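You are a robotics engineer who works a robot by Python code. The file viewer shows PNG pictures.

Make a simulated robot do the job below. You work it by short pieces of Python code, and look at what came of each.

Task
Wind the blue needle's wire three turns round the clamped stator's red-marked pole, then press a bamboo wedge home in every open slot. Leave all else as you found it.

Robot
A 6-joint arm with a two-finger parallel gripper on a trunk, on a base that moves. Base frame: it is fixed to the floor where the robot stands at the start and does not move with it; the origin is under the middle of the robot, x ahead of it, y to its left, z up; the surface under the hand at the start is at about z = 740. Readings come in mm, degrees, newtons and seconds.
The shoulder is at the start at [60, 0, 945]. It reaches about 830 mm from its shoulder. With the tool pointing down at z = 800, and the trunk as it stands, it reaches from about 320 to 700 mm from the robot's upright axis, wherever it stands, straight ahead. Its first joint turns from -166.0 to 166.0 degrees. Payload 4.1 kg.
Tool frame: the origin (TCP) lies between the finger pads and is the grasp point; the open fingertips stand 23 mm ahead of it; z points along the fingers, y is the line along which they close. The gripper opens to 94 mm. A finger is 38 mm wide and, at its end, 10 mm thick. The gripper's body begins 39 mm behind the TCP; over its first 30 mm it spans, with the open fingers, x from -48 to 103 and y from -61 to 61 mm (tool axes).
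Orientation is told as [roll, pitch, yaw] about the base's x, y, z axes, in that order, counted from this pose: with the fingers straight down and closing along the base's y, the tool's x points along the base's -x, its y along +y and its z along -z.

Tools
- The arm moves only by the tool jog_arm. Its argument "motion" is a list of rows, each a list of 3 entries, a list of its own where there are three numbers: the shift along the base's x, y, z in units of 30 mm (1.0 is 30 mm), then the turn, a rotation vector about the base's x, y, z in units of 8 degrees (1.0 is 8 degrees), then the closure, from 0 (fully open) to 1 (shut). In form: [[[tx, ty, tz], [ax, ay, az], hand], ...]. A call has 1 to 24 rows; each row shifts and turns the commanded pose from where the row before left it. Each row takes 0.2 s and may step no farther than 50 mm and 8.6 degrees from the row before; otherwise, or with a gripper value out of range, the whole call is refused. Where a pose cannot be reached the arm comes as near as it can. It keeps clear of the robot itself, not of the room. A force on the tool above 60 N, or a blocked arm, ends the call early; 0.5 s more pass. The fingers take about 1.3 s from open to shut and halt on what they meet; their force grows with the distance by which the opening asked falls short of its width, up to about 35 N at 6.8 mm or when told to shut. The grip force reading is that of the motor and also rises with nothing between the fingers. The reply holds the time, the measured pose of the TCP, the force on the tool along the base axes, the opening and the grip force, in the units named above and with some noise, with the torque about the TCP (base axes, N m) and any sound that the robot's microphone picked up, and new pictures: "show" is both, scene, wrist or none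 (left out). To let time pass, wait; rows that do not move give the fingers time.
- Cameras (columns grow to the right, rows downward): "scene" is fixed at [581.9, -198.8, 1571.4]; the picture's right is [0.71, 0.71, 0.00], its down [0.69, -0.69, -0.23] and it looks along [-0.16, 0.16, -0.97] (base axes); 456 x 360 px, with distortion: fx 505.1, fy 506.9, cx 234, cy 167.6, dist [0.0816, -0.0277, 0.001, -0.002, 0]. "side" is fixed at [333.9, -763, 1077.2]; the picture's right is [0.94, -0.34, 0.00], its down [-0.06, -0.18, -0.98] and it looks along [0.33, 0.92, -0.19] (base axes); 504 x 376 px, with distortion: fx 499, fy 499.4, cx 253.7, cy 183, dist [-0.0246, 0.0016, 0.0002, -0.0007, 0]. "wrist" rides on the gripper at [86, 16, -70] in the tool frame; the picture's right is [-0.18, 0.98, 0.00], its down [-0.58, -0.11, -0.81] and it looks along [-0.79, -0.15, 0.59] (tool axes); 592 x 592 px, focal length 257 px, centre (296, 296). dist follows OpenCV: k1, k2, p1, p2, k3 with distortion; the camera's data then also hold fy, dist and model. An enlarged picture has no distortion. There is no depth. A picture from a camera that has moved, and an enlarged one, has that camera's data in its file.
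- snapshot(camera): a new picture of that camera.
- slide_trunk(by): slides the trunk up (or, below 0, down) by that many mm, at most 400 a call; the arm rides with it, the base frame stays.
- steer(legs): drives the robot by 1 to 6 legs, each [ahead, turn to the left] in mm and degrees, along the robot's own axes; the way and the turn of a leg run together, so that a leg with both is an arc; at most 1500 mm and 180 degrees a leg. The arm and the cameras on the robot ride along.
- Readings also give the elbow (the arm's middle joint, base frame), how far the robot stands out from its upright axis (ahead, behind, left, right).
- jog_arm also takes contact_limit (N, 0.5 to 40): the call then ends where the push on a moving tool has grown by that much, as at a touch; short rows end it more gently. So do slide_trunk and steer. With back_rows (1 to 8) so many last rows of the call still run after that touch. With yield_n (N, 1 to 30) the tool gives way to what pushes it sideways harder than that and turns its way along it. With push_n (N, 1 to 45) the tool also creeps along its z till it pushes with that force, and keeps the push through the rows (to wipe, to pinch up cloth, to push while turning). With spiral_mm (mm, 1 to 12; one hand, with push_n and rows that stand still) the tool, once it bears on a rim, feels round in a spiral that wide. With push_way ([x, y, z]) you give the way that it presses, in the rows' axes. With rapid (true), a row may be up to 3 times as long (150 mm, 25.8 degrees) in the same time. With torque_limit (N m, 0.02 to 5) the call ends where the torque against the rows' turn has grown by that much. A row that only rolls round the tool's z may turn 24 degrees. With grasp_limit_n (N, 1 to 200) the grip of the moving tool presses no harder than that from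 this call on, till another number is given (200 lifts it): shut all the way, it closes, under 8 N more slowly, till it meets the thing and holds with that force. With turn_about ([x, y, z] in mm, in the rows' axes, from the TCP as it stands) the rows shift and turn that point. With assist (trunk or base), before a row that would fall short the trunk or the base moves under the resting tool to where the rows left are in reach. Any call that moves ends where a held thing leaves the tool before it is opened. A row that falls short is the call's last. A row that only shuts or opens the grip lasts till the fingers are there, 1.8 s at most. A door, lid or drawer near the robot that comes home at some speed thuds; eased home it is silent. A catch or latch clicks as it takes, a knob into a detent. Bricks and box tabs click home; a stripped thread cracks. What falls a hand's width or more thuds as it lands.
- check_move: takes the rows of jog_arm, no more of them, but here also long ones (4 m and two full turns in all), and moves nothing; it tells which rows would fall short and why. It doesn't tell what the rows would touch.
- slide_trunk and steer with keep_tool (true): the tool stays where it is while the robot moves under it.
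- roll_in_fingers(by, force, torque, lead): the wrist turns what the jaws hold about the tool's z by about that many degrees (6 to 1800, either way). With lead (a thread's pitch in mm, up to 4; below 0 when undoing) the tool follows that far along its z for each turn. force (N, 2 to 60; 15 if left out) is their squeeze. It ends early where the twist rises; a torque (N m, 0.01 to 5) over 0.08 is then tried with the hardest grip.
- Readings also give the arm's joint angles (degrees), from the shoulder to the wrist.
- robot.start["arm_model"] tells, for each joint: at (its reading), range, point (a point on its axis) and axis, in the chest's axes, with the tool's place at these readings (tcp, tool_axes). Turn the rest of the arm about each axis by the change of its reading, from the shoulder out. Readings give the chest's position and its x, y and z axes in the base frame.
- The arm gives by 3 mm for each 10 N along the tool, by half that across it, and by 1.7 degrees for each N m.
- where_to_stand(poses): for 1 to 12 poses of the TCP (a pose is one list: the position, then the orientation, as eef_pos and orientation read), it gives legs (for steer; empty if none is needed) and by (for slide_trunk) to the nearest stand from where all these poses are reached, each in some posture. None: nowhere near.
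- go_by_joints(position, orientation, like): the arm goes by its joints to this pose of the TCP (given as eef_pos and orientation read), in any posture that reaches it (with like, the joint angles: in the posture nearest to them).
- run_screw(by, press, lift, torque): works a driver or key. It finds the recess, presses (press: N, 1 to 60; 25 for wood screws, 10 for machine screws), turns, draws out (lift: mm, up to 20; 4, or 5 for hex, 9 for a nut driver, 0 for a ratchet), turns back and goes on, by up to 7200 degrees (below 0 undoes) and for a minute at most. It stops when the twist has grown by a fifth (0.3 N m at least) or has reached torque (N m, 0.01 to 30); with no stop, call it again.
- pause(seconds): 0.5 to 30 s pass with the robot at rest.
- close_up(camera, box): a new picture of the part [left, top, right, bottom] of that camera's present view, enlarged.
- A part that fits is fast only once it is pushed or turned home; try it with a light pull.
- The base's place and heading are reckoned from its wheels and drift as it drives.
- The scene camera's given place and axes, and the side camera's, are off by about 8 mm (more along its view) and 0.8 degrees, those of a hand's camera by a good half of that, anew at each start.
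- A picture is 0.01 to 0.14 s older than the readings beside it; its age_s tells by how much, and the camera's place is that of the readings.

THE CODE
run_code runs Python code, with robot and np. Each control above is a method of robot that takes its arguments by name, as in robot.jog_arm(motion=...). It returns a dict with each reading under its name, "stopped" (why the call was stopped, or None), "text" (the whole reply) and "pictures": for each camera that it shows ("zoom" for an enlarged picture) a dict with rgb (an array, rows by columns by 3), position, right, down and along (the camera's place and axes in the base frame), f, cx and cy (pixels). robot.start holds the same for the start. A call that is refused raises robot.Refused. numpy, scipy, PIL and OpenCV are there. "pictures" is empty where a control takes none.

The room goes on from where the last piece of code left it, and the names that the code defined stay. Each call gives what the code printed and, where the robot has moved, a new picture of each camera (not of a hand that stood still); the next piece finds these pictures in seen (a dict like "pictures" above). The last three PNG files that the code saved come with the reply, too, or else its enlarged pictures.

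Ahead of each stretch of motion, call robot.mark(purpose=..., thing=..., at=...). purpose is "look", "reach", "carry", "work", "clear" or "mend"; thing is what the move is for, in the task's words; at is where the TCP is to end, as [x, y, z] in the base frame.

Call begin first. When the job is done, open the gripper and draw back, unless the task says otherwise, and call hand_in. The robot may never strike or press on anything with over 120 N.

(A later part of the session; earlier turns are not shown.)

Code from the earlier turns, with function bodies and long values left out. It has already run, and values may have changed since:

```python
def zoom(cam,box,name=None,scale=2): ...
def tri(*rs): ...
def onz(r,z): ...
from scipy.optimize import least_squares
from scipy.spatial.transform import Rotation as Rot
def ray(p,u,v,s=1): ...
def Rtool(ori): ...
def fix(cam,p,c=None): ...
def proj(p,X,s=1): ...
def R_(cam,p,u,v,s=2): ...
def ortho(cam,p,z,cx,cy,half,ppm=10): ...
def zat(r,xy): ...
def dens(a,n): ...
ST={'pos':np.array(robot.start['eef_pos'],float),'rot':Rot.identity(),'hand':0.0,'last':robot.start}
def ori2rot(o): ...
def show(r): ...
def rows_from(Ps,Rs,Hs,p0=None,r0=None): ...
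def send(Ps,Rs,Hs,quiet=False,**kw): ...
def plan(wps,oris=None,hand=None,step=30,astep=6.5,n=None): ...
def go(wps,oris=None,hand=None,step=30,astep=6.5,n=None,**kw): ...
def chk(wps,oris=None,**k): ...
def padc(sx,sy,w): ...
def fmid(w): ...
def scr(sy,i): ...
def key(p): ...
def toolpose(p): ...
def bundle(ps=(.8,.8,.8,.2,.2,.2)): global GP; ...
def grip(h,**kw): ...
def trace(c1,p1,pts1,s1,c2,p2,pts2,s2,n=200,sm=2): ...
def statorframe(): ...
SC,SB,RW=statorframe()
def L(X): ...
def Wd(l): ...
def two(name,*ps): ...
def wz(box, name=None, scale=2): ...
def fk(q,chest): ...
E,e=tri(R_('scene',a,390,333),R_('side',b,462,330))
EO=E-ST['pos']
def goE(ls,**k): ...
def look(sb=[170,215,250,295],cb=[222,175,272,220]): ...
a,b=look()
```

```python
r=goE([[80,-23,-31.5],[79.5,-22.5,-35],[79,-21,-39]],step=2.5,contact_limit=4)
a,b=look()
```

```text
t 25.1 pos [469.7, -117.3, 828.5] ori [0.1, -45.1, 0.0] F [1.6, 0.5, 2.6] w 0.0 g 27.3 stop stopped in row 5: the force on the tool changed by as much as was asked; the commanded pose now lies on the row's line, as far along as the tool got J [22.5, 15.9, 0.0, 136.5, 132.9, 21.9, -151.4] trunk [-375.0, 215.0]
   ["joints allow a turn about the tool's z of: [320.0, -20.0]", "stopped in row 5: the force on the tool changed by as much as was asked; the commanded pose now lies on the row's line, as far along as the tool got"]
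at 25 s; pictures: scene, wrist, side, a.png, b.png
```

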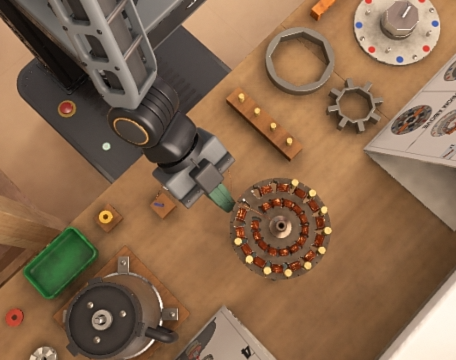

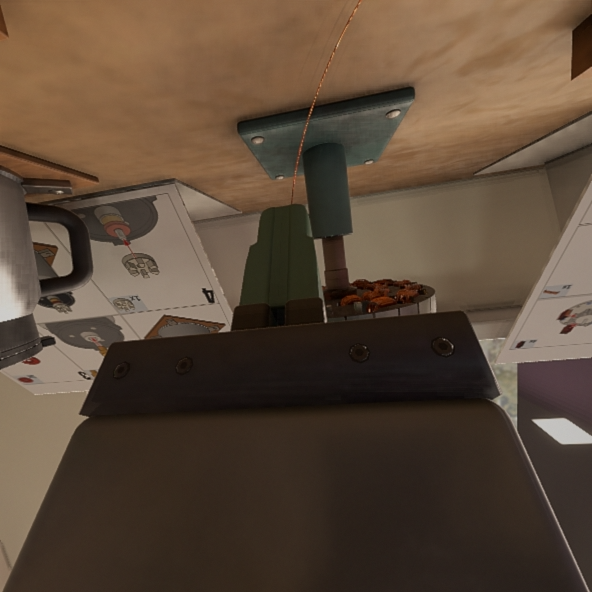

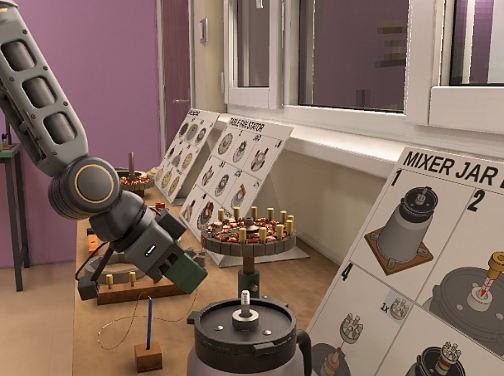

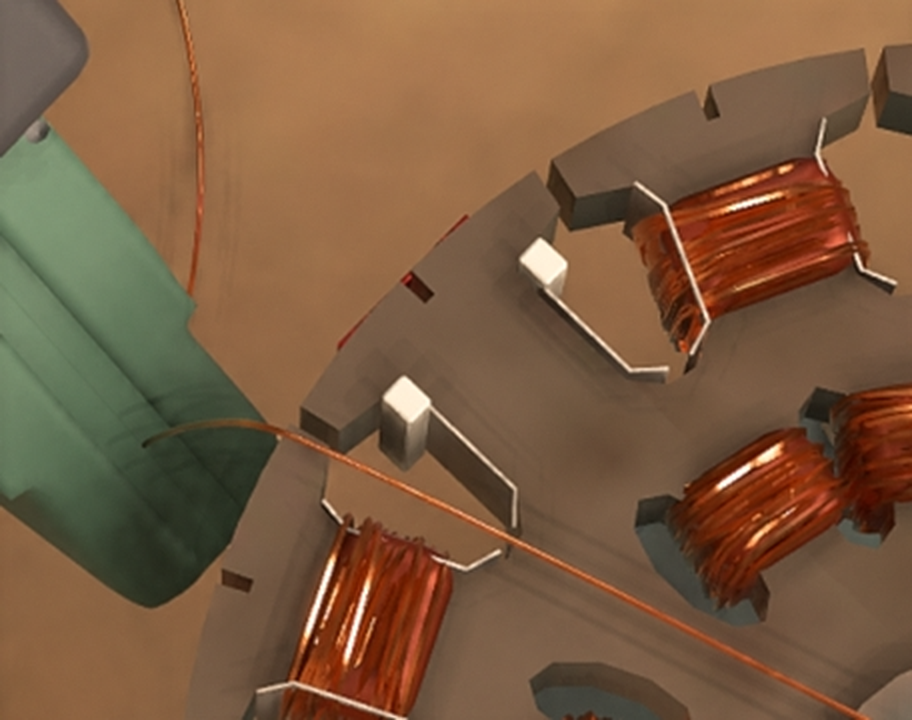

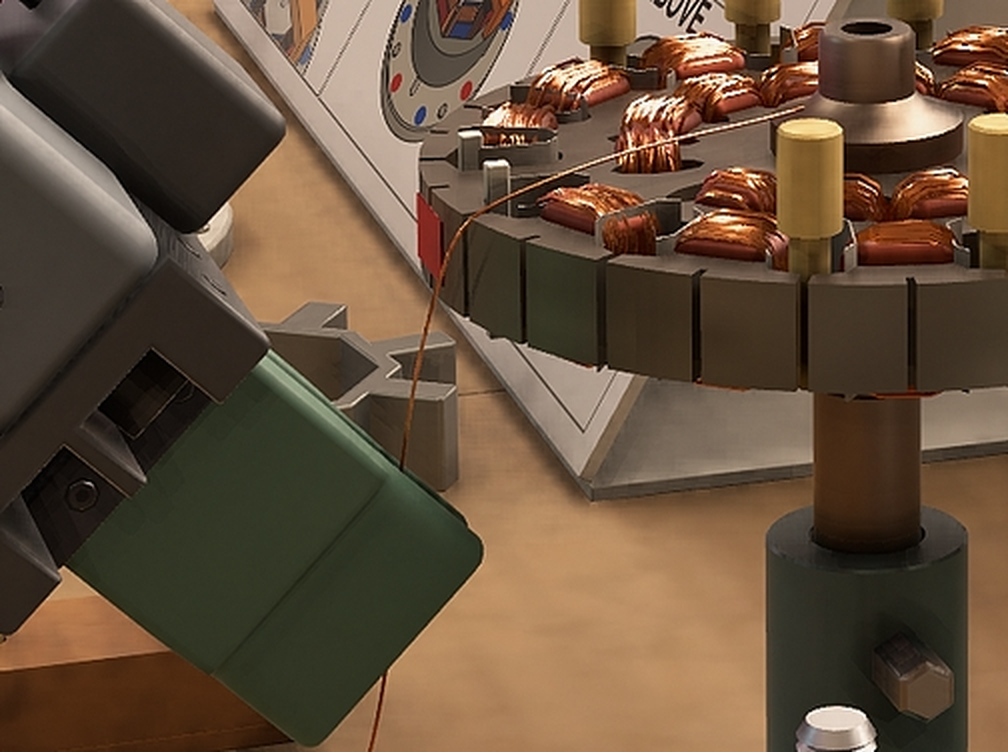

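```python
import re
def send(Ps,Rs,Hs,quiet=False,**kw):
    p0=ST['pos'].copy()
    r=robot.jog_arm(motion=rows_from(Ps,Rs,Hs),**kw)
    ST['last']=r;ST['hand']=float(Hs[-1]);m=np.array(r['eef_pos'],float)
    k=re.search(r'row (\d+)',r['stopped'] or '')
    if k and "row's line" in r['stopped'] and 'push_n' not in kw:
        k=int(k.group(1));A=np.array(([p0]+list(Ps))[k-1]);B=np.array(Ps[k-1]);d=B-A
        t=np.clip((m-A)@d/max(d@d,1e-9),-3,1);ST['pos']=A+t*d;ST['rot']=Rs[max(k-1,0)] if t>.5 else ([ST['rot']]+list(Rs))[k-1];ST['hand']=float(Hs[k-1])
    elif r['stopped'] or 'push_n' in kw or 'yield_n' in kw or np.linalg.norm(m-Ps[-1])>7:
        ST['pos']=m;ST['rot']=ori2rot(r['orientation'])
    else: ST['pos']=np.array(Ps[-1],float);ST['rot']=Rs[-1]
    if not quiet: show(r)
    return r
def show(r):
    print('t',r['clock'],'pos',r['eef_pos'],'cmd',ST['pos'],'ori',r['orientation'],'F',r['force'],r.get('mean force',''),'w',r['width'],'g',r['grip_force'],'J',r['joint angles'],(r['stopped'] or '')[:90])
    extra=[l for l in r['text'].split('\n') if l.split(':')[0] not in robot.start and not l.startswith(('joints allow','stopped in','mean force'))]
    if extra: print('  ',extra)
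ST['pos']=Wd([79.4,-22.2,-36])-EO;ST['rot']=ori2rot([0,-45,0])
r=goE([[79.5,-20.5,-33.8],[79.5,-16,-33.8]],step=2)
a,b=look(cb=[228,187,258,212],sb=[190,220,240,270])
```

```text
t 26.7 pos [469.6, -111.1, 829.9] cmd [ 469.91 -111.92  830.27] ori [0.1, -45.0, 0.1] F [0.0, 0.2, -1.2]  w 0.0 g 27.6 J [21.3, 15.3, 0.0, 137.1, 134.7, 21.3, -152.1]
at 28 s; pictures: scene, wrist, side, a.png, b.png
```

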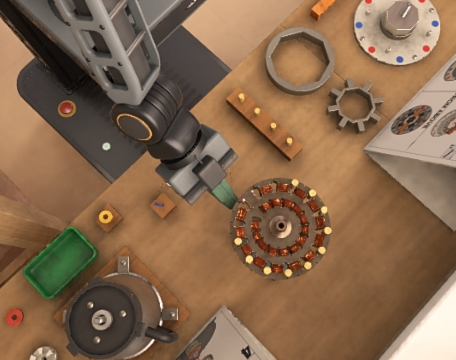

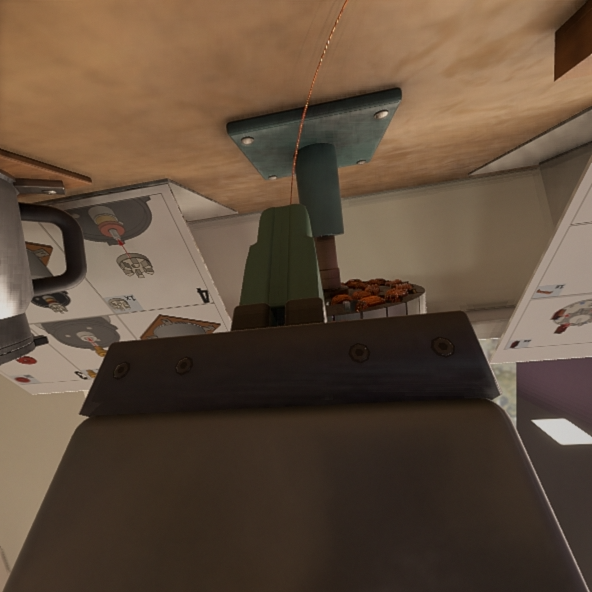

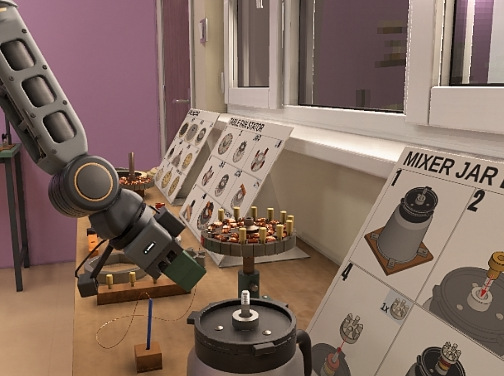

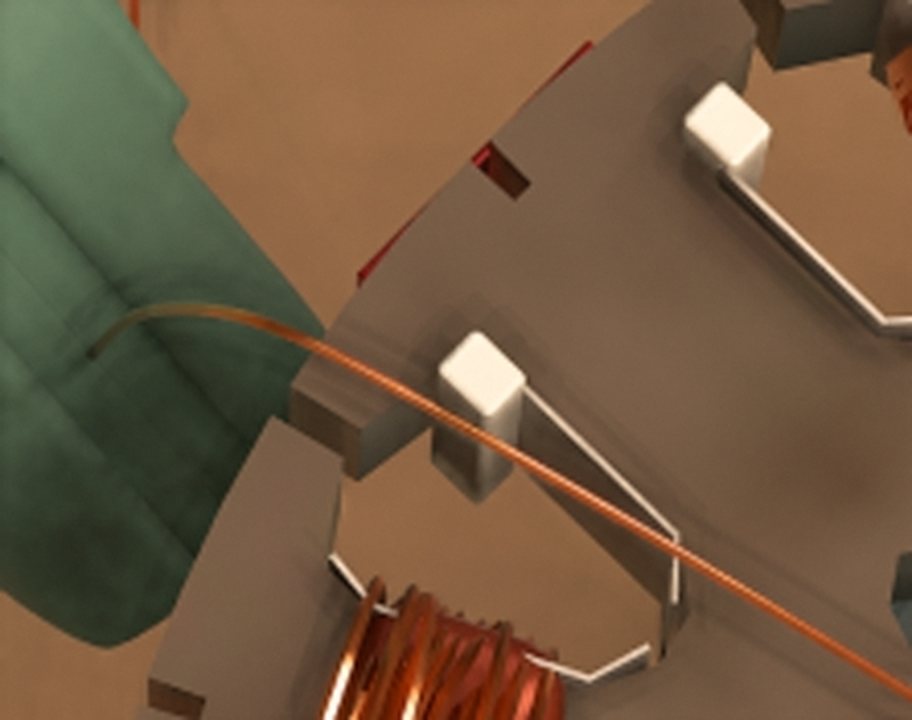

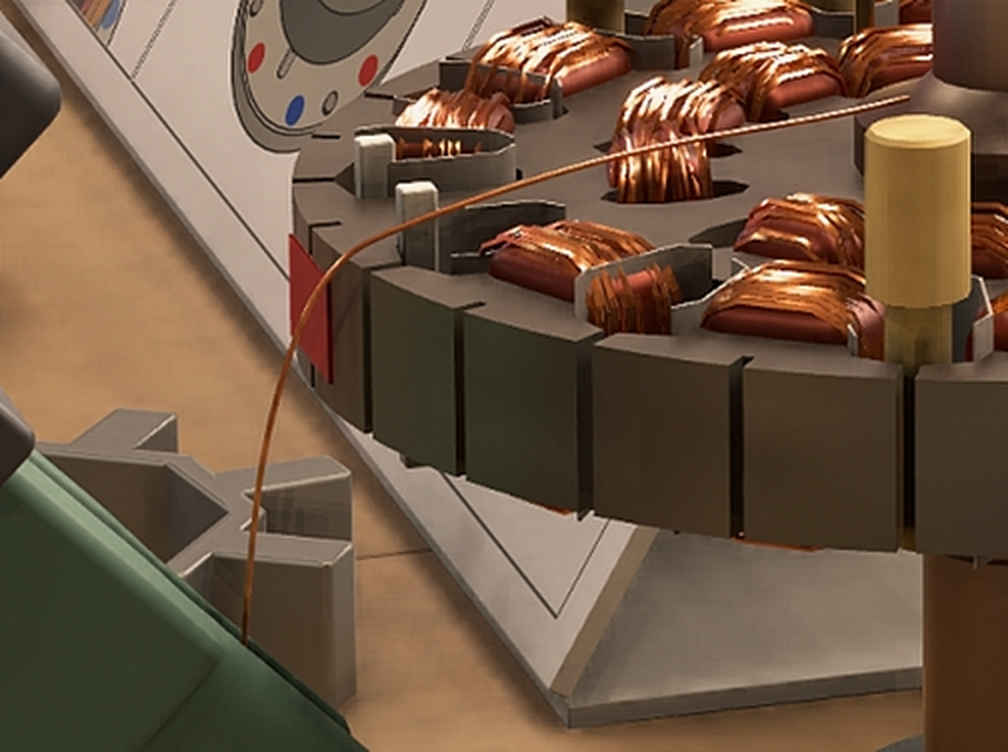

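```python
W3=trace('scene',a,[(912,695),(800,622),(680,546),(560,480),(440,412),(380,380),(320,348),(270,325),(210,312),(160,312),(120,328),(94,354)],2,
 'side',b,[(1000,82),(905,99),(800,117),(700,138),(600,161),(500,190),(420,220),(360,246),(322,283),(293,345),(272,420),(258,510),(246,640)],2)
l=L(W3);rr=np.hypot(l[:,0],l[:,1]);an=np.degrees(np.arctan2(l[:,1],l[:,0]))
print(np.c_[l,rr,an][60::9])
for uv in [(293,382),(273,416),(357,428),(342,457)]:
    q=L(onz(R_('scene',a,*uv),SC[2]));print(q,np.hypot(*q[:2]),np.degrees(np.arctan2(q[1],q[0])))
```

```text
[[ 35.3   -5.2    6.51  35.68  -8.38]
 [ 37.39  -5.43   6.21  37.79  -8.26]
 [ 39.35  -5.78   6.05  39.78  -8.35]
 [ 41.31  -6.12   5.88  41.77  -8.43]
 [ 43.31  -6.45   5.67  43.79  -8.47]
 [ 45.27  -6.81   5.47  45.78  -8.56]
 [ 47.25  -7.2    5.24  47.8   -8.67]
 [ 49.21  -7.65   5.    49.8   -8.83]
 [ 51.15  -8.14   4.74  51.79  -9.05]
 [ 53.11  -8.64   4.43  53.81  -9.24]
 [ 55.05  -9.13   4.08  55.8   -9.42]
 [ 57.04  -9.58   3.67  57.84  -9.53]
 [ 59.03 -10.01   3.24  59.88  -9.63]
 [ 61.01 -10.48   2.86  61.91  -9.75]
 [ 63.   -10.98   2.51  63.95  -9.89]
 [ 64.99 -11.48   2.05  65.99 -10.02]
 [ 66.96 -11.97   1.38  68.02 -10.13]
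 [ 69.06 -12.39   0.04  70.17 -10.17]
 [ 71.17 -12.94  -2.13  72.34 -10.31]
 [ 73.14 -13.57  -5.51  74.38 -10.51]
 [ 74.74 -13.97  -9.68  76.04 -10.59]
 [ 76.01 -14.29 -14.    77.34 -10.65]
 [ 76.89 -14.39 -18.29  78.23 -10.6 ]
 [ 77.52 -16.11 -19.1   79.18 -11.74]
 [ 78.12 -16.51 -23.39  79.85 -11.93]
 [ 78.61 -16.44 -28.05  80.31 -11.81]
 [ 79.09 -15.95 -32.75  80.68 -11.4 ]]
[ 67.45 -14.02   0.  ] 68.88950651878069 -11.740350563336394
[ 66.98 -15.86   0.  ] 68.834464708354 -13.324444682415947
[ 63.71 -13.47   0.  ] 65.11501914382723 -11.93525925606228
[ 63.24 -14.97   0.  ] 64.98886899978662 -13.318867431869615
at 28 s; pictures: none, as the robot has not moved
```

```python
r=goE([[79.2,-19.3,-34.2]],step=3)
def look1(sb=[185,220,245,280],cb=[226,185,262,214]):
    a=zoom('scene',cb);b=zoom('side',sb);two('a.png',a,b);return a,b
a,b=look1()
```

```text
t 29.5 pos [469.2, -115.1, 829.7] cmd [ 470.15 -115.23  829.87] ori [0.1, -45.0, 0.0] F [0.1, 0.6, -0.4]  w 0.0 g 27.9 J [21.9, 15.5, 0.0, 136.8, 133.4, 21.5, -151.4]
at 30 s; pictures: scene, wrist, side, a.png
```

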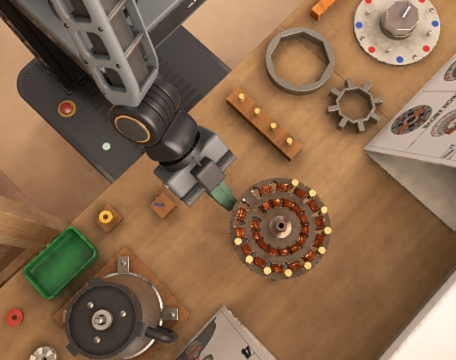

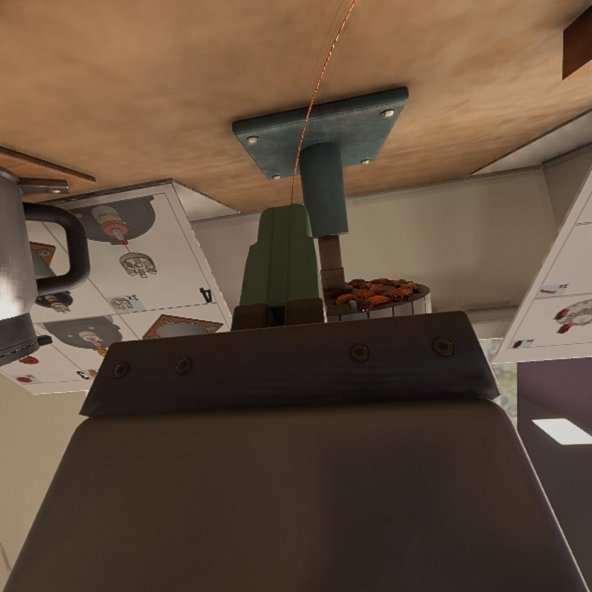

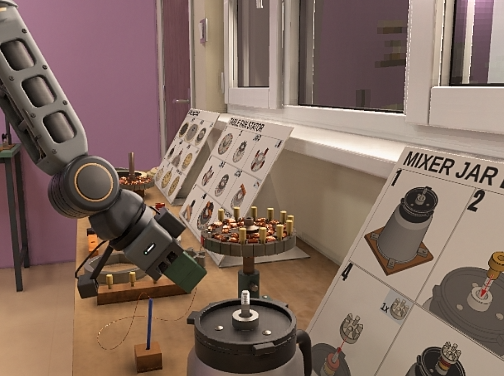

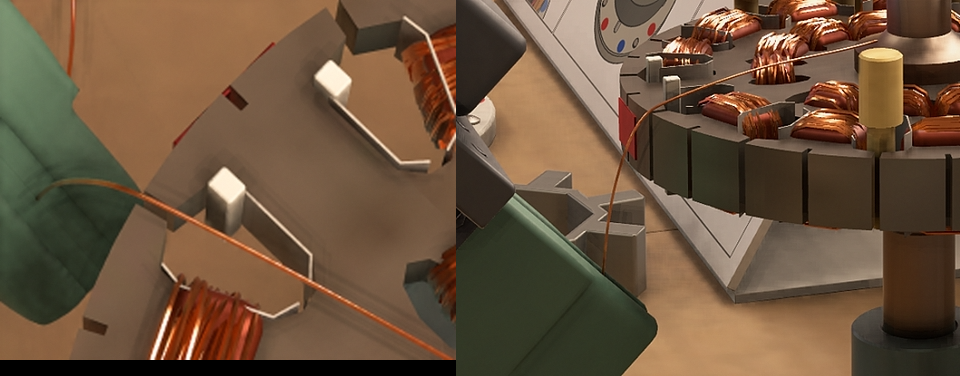

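```python
r=goE([[79,-19.7,-36.5],[78,-19.2,-42]],step=2,contact_limit=3)
a,b=look1()
```

```text
t 30.9 pos [472.3, -113.5, 822.0] cmd [ 471.35 -115.15  822.07] ori [0.0, -45.2, 0.0] F [0.5, 0.4, 1.1]  w 0.0 g 27.6 J [21.8, 17.0, 0.0, 136.5, 136.0, 22.4, -154.0]
at 31 s; pictures: scene, wrist, side, a.png
```

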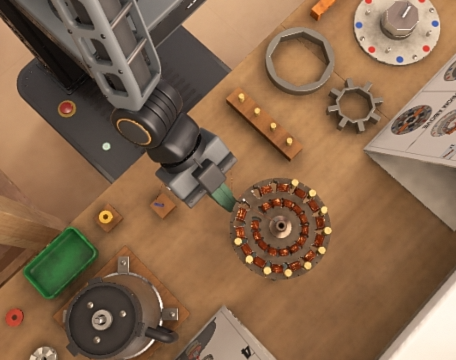

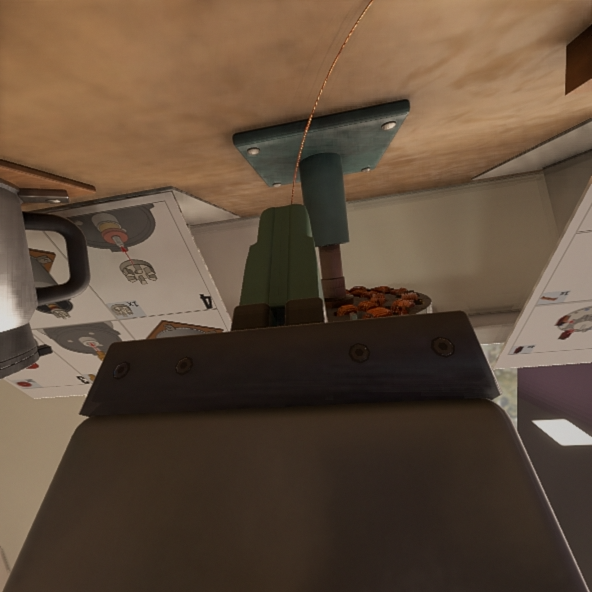

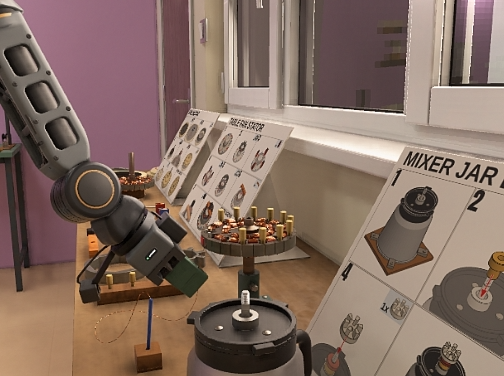

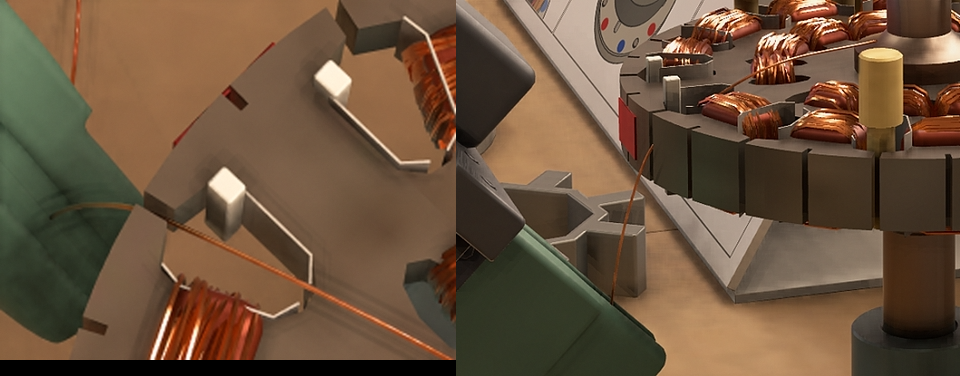

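```python
robot.mark(purpose='work',thing="blue needle's wire",at=list(Wd([54,-10,-62])-EO))
r=goE([[71,-16.8,-50],[62,-13.5,-54],[55,-10.5,-55.5]],step=6,contact_limit=5)
if not r['stopped']: r=goE([[55,-10.5,-62]],step=1.5,contact_limit=6)
print(L(ST['pos']+EO))
a,b=look(sb=[190,215,270,305],cb=[226,183,266,216])
```

```text
t 32.8 pos [493.9, -105.5, 809.2] cmd [ 494.5  -106.86  808.57] ori [0.0, -45.0, 0.1] F [0.2, 0.0, 0.6]  w 0.0 g 27.3 J [19.0, 21.7, 0.0, 132.8, 142.2, 22.3, -158.0] 
t 34.2 pos [494.4, -105.9, 805.0] cmd [ 494.5  -106.86  802.07] ori [0.0, -45.4, 0.2] F [0.7, 0.7, 5.8]  w 0.0 g 27.7 J [19.0, 22.5, 0.0, 132.8, 143.6, 23.1, -159.5] 
[ 55.  -10.5 -62. ]
at 34 s; pictures: scene, wrist, side, a.png, b.png
```

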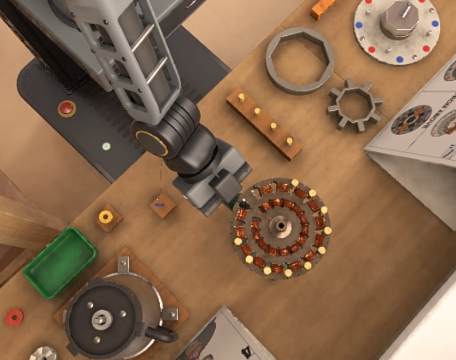

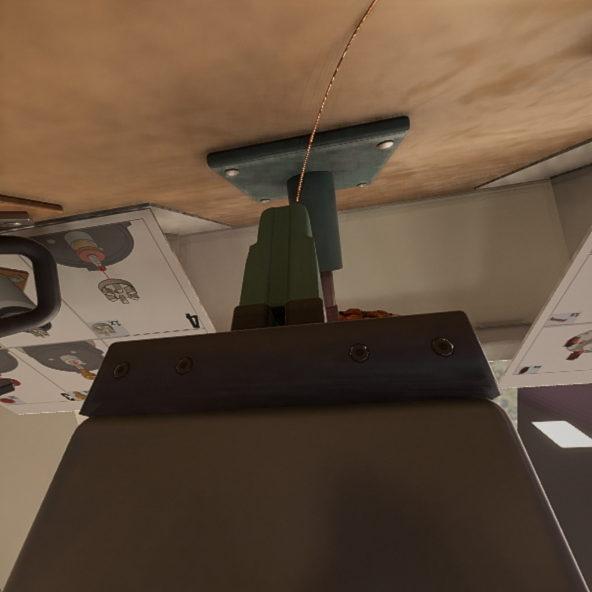

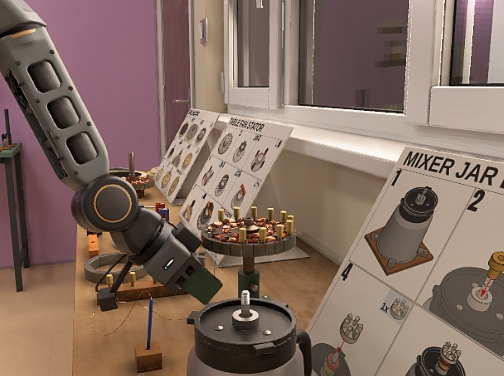

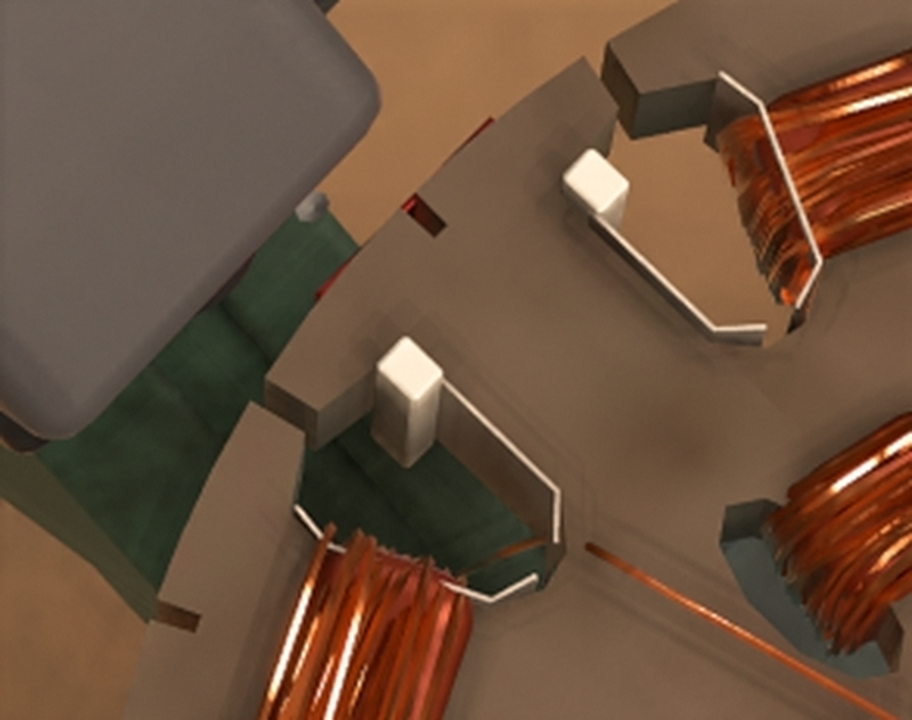

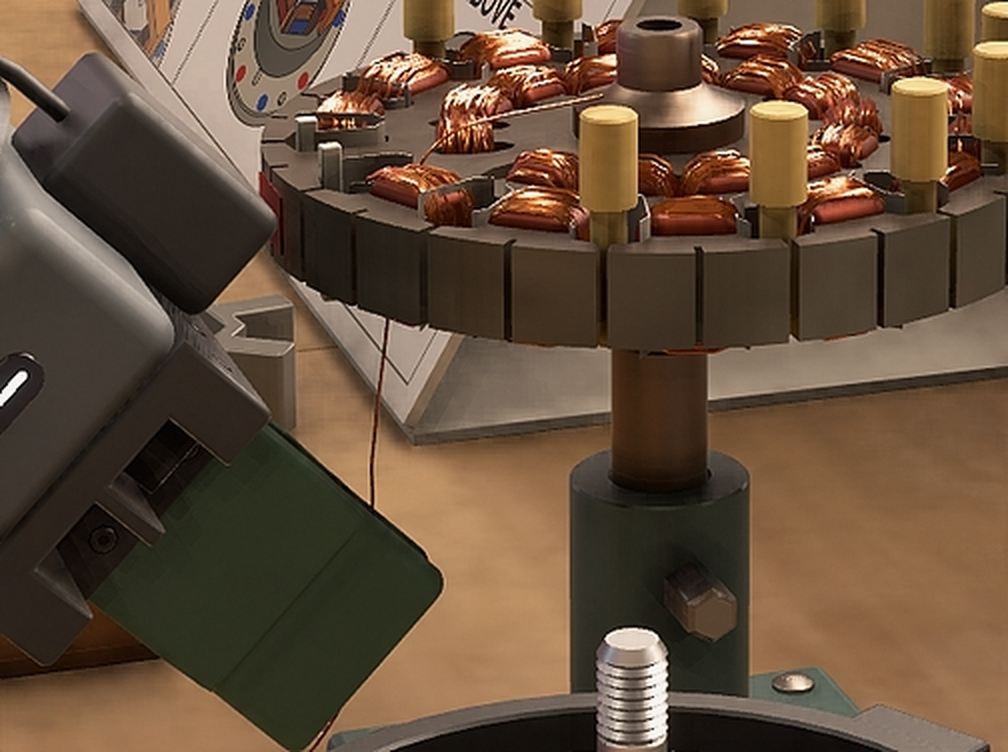

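```python
robot.mark(purpose='reach',thing="blue needle's wire",at=list(Wd([62,-8,-82])-EO))
r=goE([[57,-10.5,-57]],step=5)
r=grip(1-12/94)
a,b=look(sb=[170,215,270,325],cb=[215,170,275,220]);c=wz([200,0,460,300],'c.png',1)
```

```text
t 35.0 pos [492.6, -105.1, 806.6] cmd [ 492.5  -106.82  807.07] ori [0.1, -45.1, 0.0] F [-0.7, 0.7, 1.1]  w 0.0 g 27.5 J [19.0, 21.7, 0.0, 133.2, 142.9, 22.6, -158.7] 
t 36.0 pos [491.6, -105.7, 806.8] cmd [ 492.5  -106.82  807.07] ori [0.1, -45.1, 0.0] F [0.3, 0.6, -0.2] [-0.11, 0.31, 0.8] w 12.0 g 0.1 J [19.1, 21.7, 0.0, 133.2, 142.6, 22.7, -158.6]
at 36 s; pictures: scene, wrist, side, a.png, b.png, c.png
```

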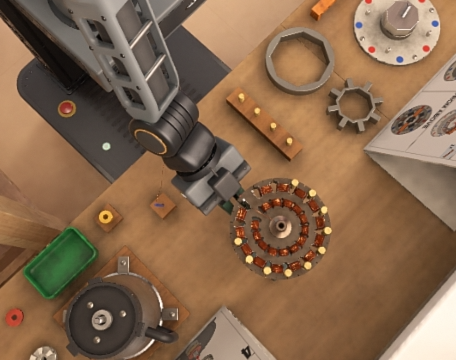

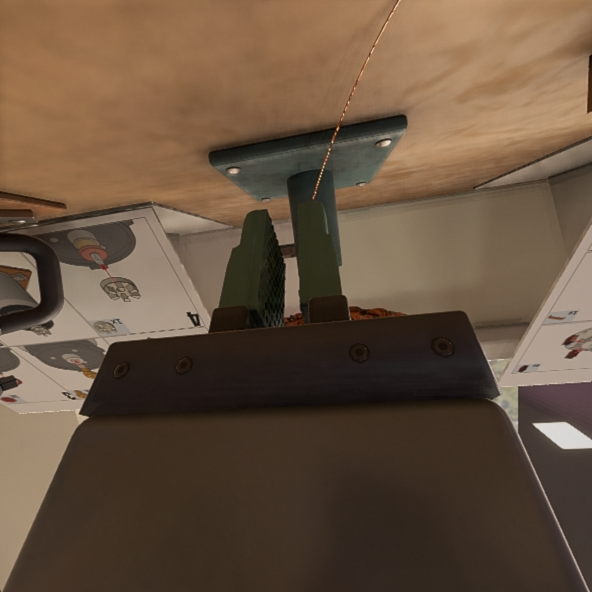

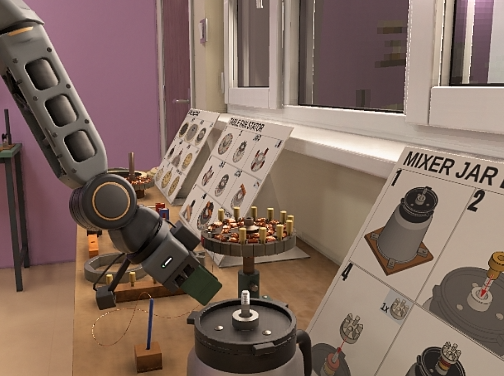

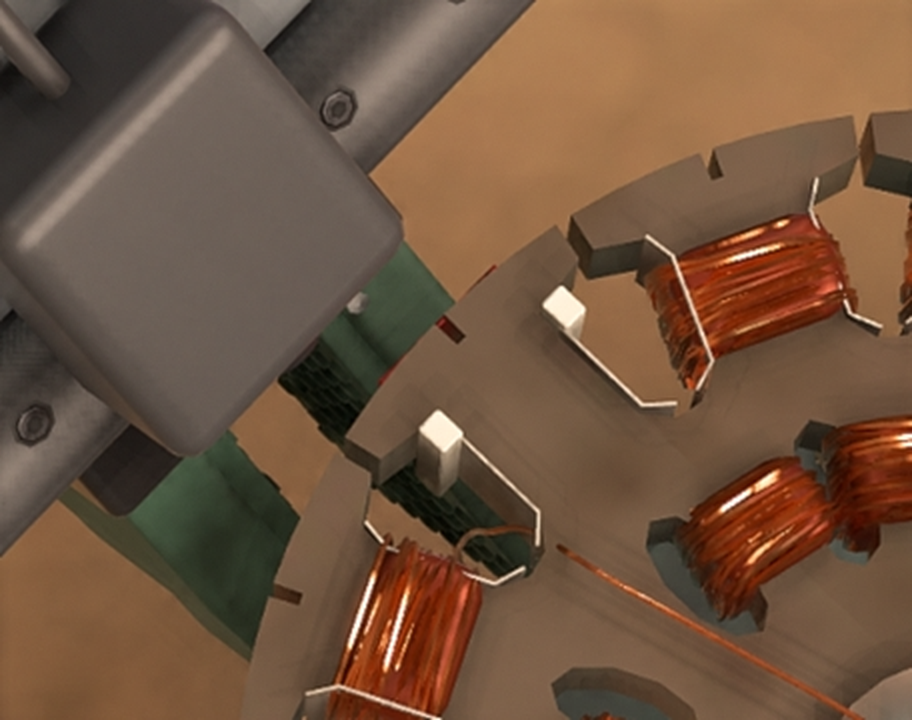

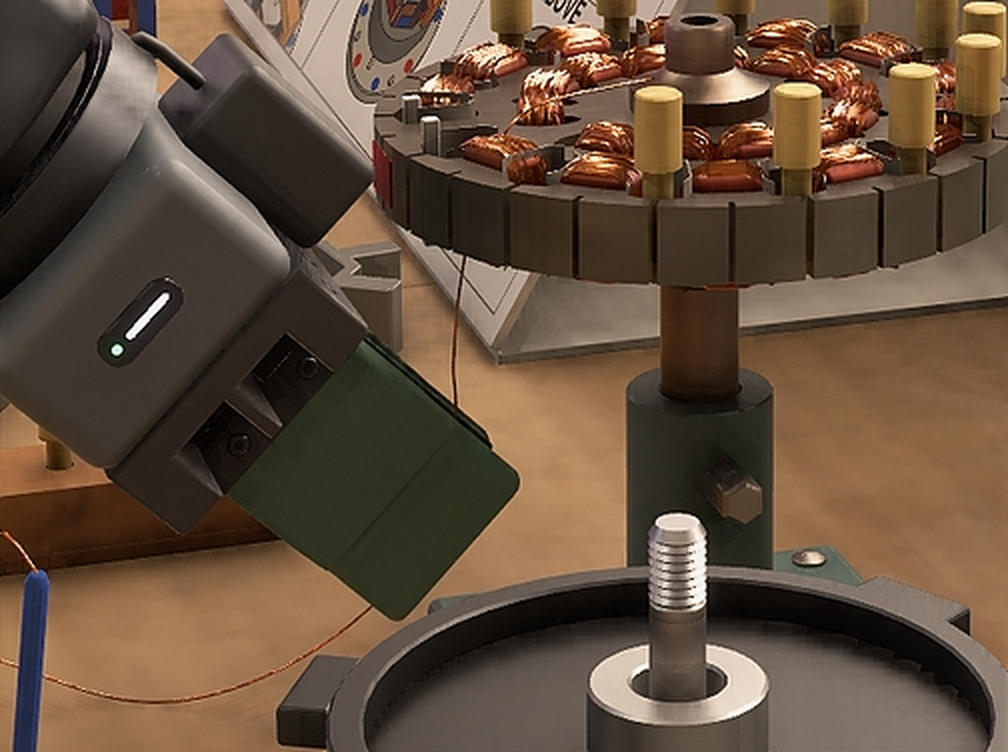

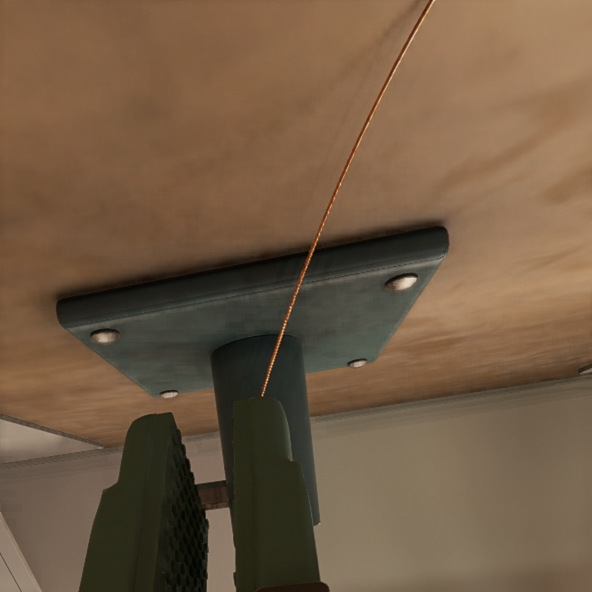

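```python
JI=[0,1,3,4,5,6]
def ik(pos,ori,q0,dz=0):
    Rt=Rtool(ori);q=np.array(q0,float)
    def f(x):
        q[JI]=x;T,Rm=fk(q,np.array([0,0,945+dz]));return np.r_[T-pos,200*Rot.from_matrix(Rm@Rt.T).as_rotvec()]
    s=least_squares(f,q[JI].copy());q[JI]=s.x;return q,np.abs(s.fun).max()
ET=np.array([-19,0,10.])
def tcpE(l,ori): return Wd(l)-Rtool(ori)@ET
cyc=[([57,-3,-85],-45),([57,25,-70],-43),([68,55,-22],-38),([100,28,-16],-25),([130,35,0],-10),([90,22,75],0),([55,5,100],0),([55,-60,70],0),([55,-92,10],0),([120,-50,-5],-10),([130,-30,-30],-20),([90,-20,-72],-38),([55,-10,-85],-43)]
for dz in (0,-100,-160):
    q=np.array(r['joint angles']);print('dz',dz)
    for z in np.linspace(0,dz,6): q,_=ik(ST['pos'],[0,-45,0],q,z)
    for (l0,p0),(l,p) in zip([cyc[0]]+cyc,cyc):
        for t in (.25,.5,.75,1): 
            pp=p0+(p-p0)*t;q,e=ik(tcpE(np.array(l0)+(np.array(l)-l0)*t,[0,pp,0]),[0,pp,0],q,dz)
        print(l,p,np.round(q[JI]),round(e,1))
```

```text
dz 0
[57, -3, -85] -45 [  18.   26.  133.  150.   26. -166.] 0.0
[57, 25, -70] -43 [  13.   22.  134.  154.   20. -165.] 0.0
[68, 55, -22] -38 [   8.   11.  135.  126.    6. -132.] 0.0
[100, 28, -16] -25 [ 12.   7. 133.  18.  17. -28.] 0.0
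[130, 35, 0] -10 [ 10.   4. 128.   3.  38. -13.] 0.0
[90, 22, 75] 0 [ 10.   9. 106.   0.  65. -10.] 0.0
[55, 5, 100] 0 [ 12.  15.  95.   0.  71. -12.] 0.0
[55, -60, 70] 0 [ 20.  19.  94.   0.  67. -20.] 0.0
[55, -92, 10] 0 [ 24.  25.  96.   0.  59. -24.] 0.0
[120, -50, -5] -10 [ 23.  10. 121.   6.  39. -28.] 0.0
[130, -30, -30] -20 [ 23.   8. 132.  20.  22. -41.] 0.0
[90, -20, -72] -38 [  22.   19.  136.  129.   17. -148.] 0.0
[55, -10, -85] -43 [  19.   26.  132.  145.   23. -162.] 0.0
dz -100
[57, -3, -85] -45 [  18.    9.  133.  111.   14. -125.] 0.0
[57, 25, -70] -43 [  13.    5.  132.   90.    9. -100.] 0.0
[68, 55, -22] -38 [  8.  -3. 129.  17.  16. -22.] 0.0
[100, 28, -16] -25 [ 12.  -5. 125.   9.  35. -18.] 0.0
[130, 35, 0] -10 [ 10.  -5. 119.   2.  56. -11.] 0.0
[90, 22, 75] 0 [ 10.   6.  93.   0.  81. -10.] 0.0
[55, 5, 100] 0 [ 12.  13.  80.   0.  87. -12.] 0.0
[55, -60, 70] 0 [ 20.  16.  81.   0.  83. -20.] 0.0
[55, -92, 10] 0 [ 24.  19.  86.   0.  74. -24.] 0.0
[120, -50, -5] -10 [ 23.   2. 113.   5.  56. -26.] 0.0
[130, -30, -30] -20 [ 23.  -4. 125.  12.  40. -31.] 0.0
[90, -20, -72] -38 [ 22.   3. 133.  60.  15. -76.] 0.0
[55, -10, -85] -43 [  19.    9.  131.   97.   13. -111.] 0.0
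dz -160
[57, -3, -85] -45 [ 18.   1. 129.  64.  14. -76.] 0.0
[57, 25, -70] -43 [ 13.  -2. 128.  38.  14. -47.] 0.0
[68, 55, -22] -38 [  8.  -8. 123.  10.  27. -15.] 0.0
[100, 28, -16] -25 [ 12.  -8. 118.   7.  46. -16.] 0.0
[130, 35, 0] -10 [ 10.  -7. 111.   2.  66. -11.] 0.0
[90, 22, 75] 0 [ 10.   6.  82.   0.  91. -10.] 0.0
[55, 5, 100] 0 [ 12.  15.  67.   0.  98. -12.] 0.0
[55, -60, 70] 0 [ 20.  17.  69.   0.  94. -20.] 0.0
[55, -92, 10] 0 [ 24.  18.  78.   0.  84. -24.] 0.0
[120, -50, -5] -10 [ 23.  -1. 105.   4.  67. -25.] 0.0
[130, -30, -30] -20 [ 23.  -8. 119.  10.  51. -28.] 0.0
[90, -20, -72] -38 [ 22.  -4. 129.  35.  23. -51.] 0.0
[55, -10, -85] -43 [ 19.   2. 127.  54.  16. -67.] 0.0
at 36 s; pictures: none, as the robot has not moved
```

```python
r=goE([[61,-3,-83]],step=8)
r=robot.slide_trunk(by=-170,keep_tool=True,contact_limit=10);ST['last']=r;show(r)
a,b=look(sb=[150,215,270,345],cb=[200,160,280,225]);c=wz([200,0,460,300],'c.png',1)
```

```text
t 37.8 pos [488.3, -98.8, 779.9] cmd [488.64 -99.25 781.07] ori [0.1, -45.0, 0.0] F [0.1, 0.1, -0.2]  w 12.0 g 0.0 J [18.0, 25.9, 0.0, 134.0, 150.4, 26.5, -166.0] 
t 49.0 pos [488.6, -98.7, 780.3] cmd [488.64 -99.25 781.07] ori [0.1, -45.0, 0.0] F [0.2, 0.0, 0.0]  w 12.0 g 0.3 J [18.0, -0.6, 0.0, 129.1, 58.7, 15.0, -70.7]
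at 49 s; pictures: scene, wrist, side, a.png, b.png, c.png
```

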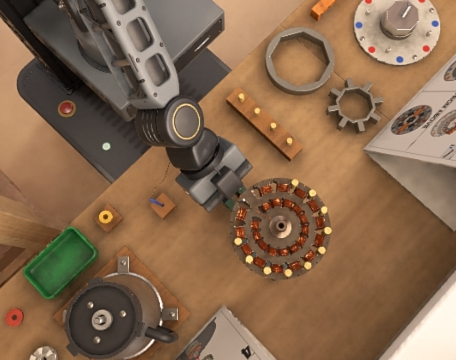

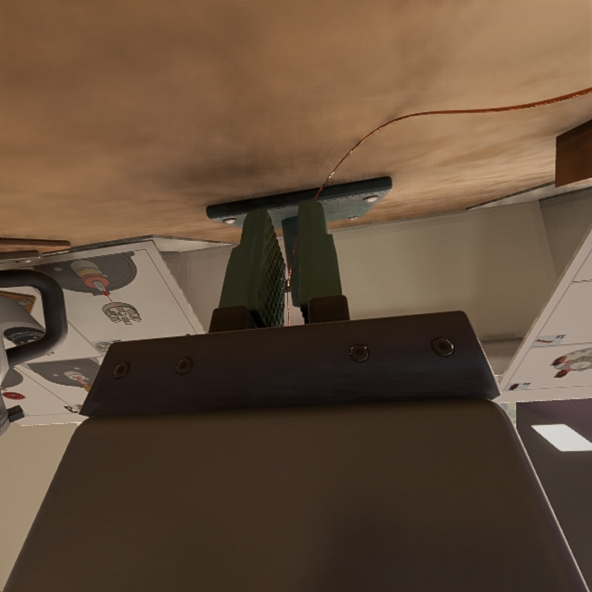

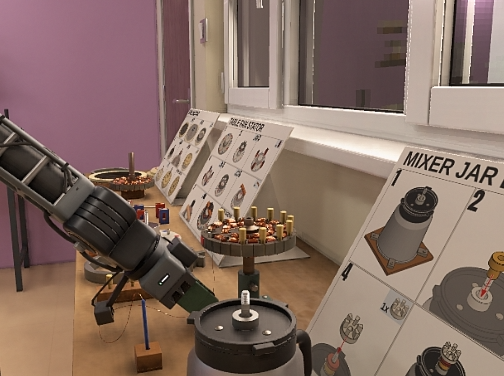

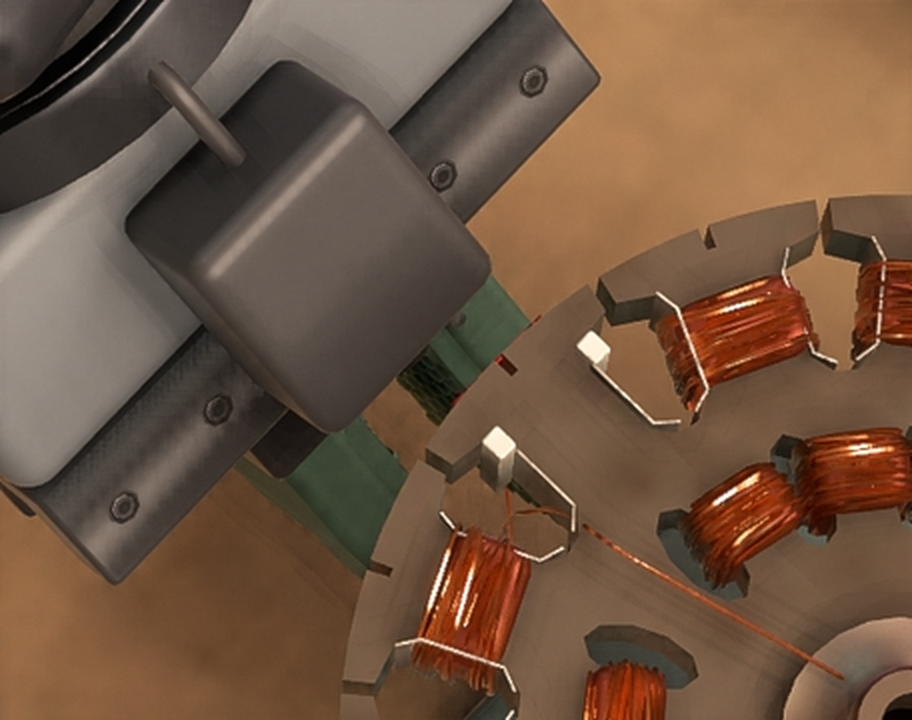

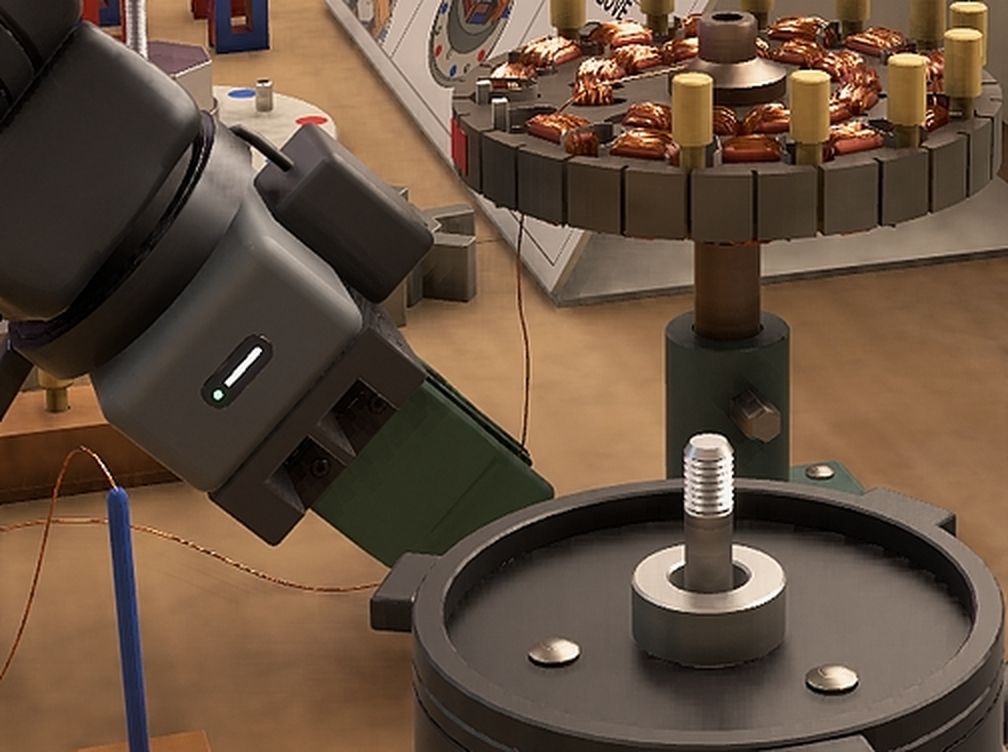

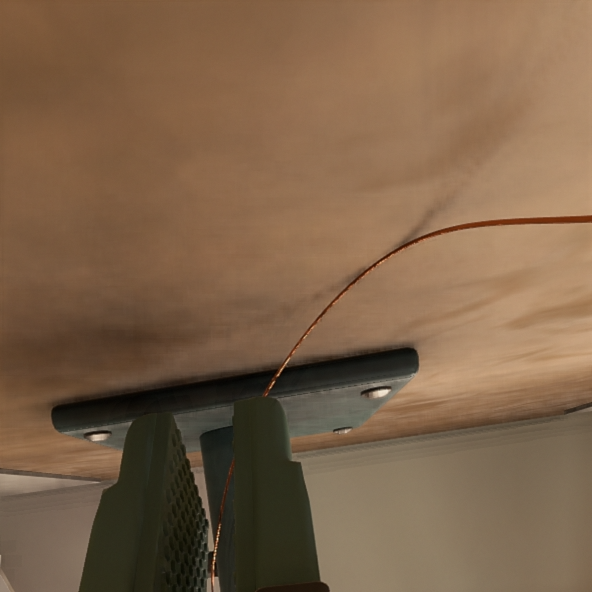

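```python
def ony(r,y):
    o,d=r;return o+d*(y-o[1])/d[1]
def intool(X): return (ST['rot'].as_matrix()@np.diag([-1.,1,-1])).T@(np.array(X)-ST['pos'])
for uv,y in [((523,455),-101),((528,380),-103),((519,290),-105),((375,586),-80)]:
    X=ony(R_('side',b,*uv),y);print(L(X),intool(X))
r=go([ST['pos']+[4,0.5,-1]],step=5)
r=grip(1.0,grasp_limit_n=200)
a,b=look(sb=[190,215,270,315],cb=[215,170,275,220])
```

```text
[ 55.02  -4.47 -87.72] [-20.81  -1.75  14.04]
[ 53.99  -6.45 -67.36] [-35.91  -3.75   0.35]
[ 56.47  -8.5  -42.99] [-51.36  -5.75 -18.66]
[  89.11   15.93 -126.8 ] [30.67 19.25 17.83]
t 49.8 pos [493.3, -98.2, 780.0] cmd [492.64 -98.75 780.07] ori [0.1, -45.0, 0.0] F [-0.5, 0.3, 0.0]  w 12.0 g 0.1 J [17.8, 0.2, 0.0, 128.5, 59.1, 14.7, -71.0] 
t 50.6 pos [493.2, -98.2, 780.0] cmd [492.64 -98.75 780.07] ori [0.1, -45.0, 0.0] F [-0.1, -0.1, 0.4] [0.04, 0.26, 0.03] w 0.3 g 27.5 J [17.8, 0.2, 0.0, 128.5, 59.1, 14.7, -71.0]
at 51 s; pictures: scene, wrist, side, a.png, b.png
```

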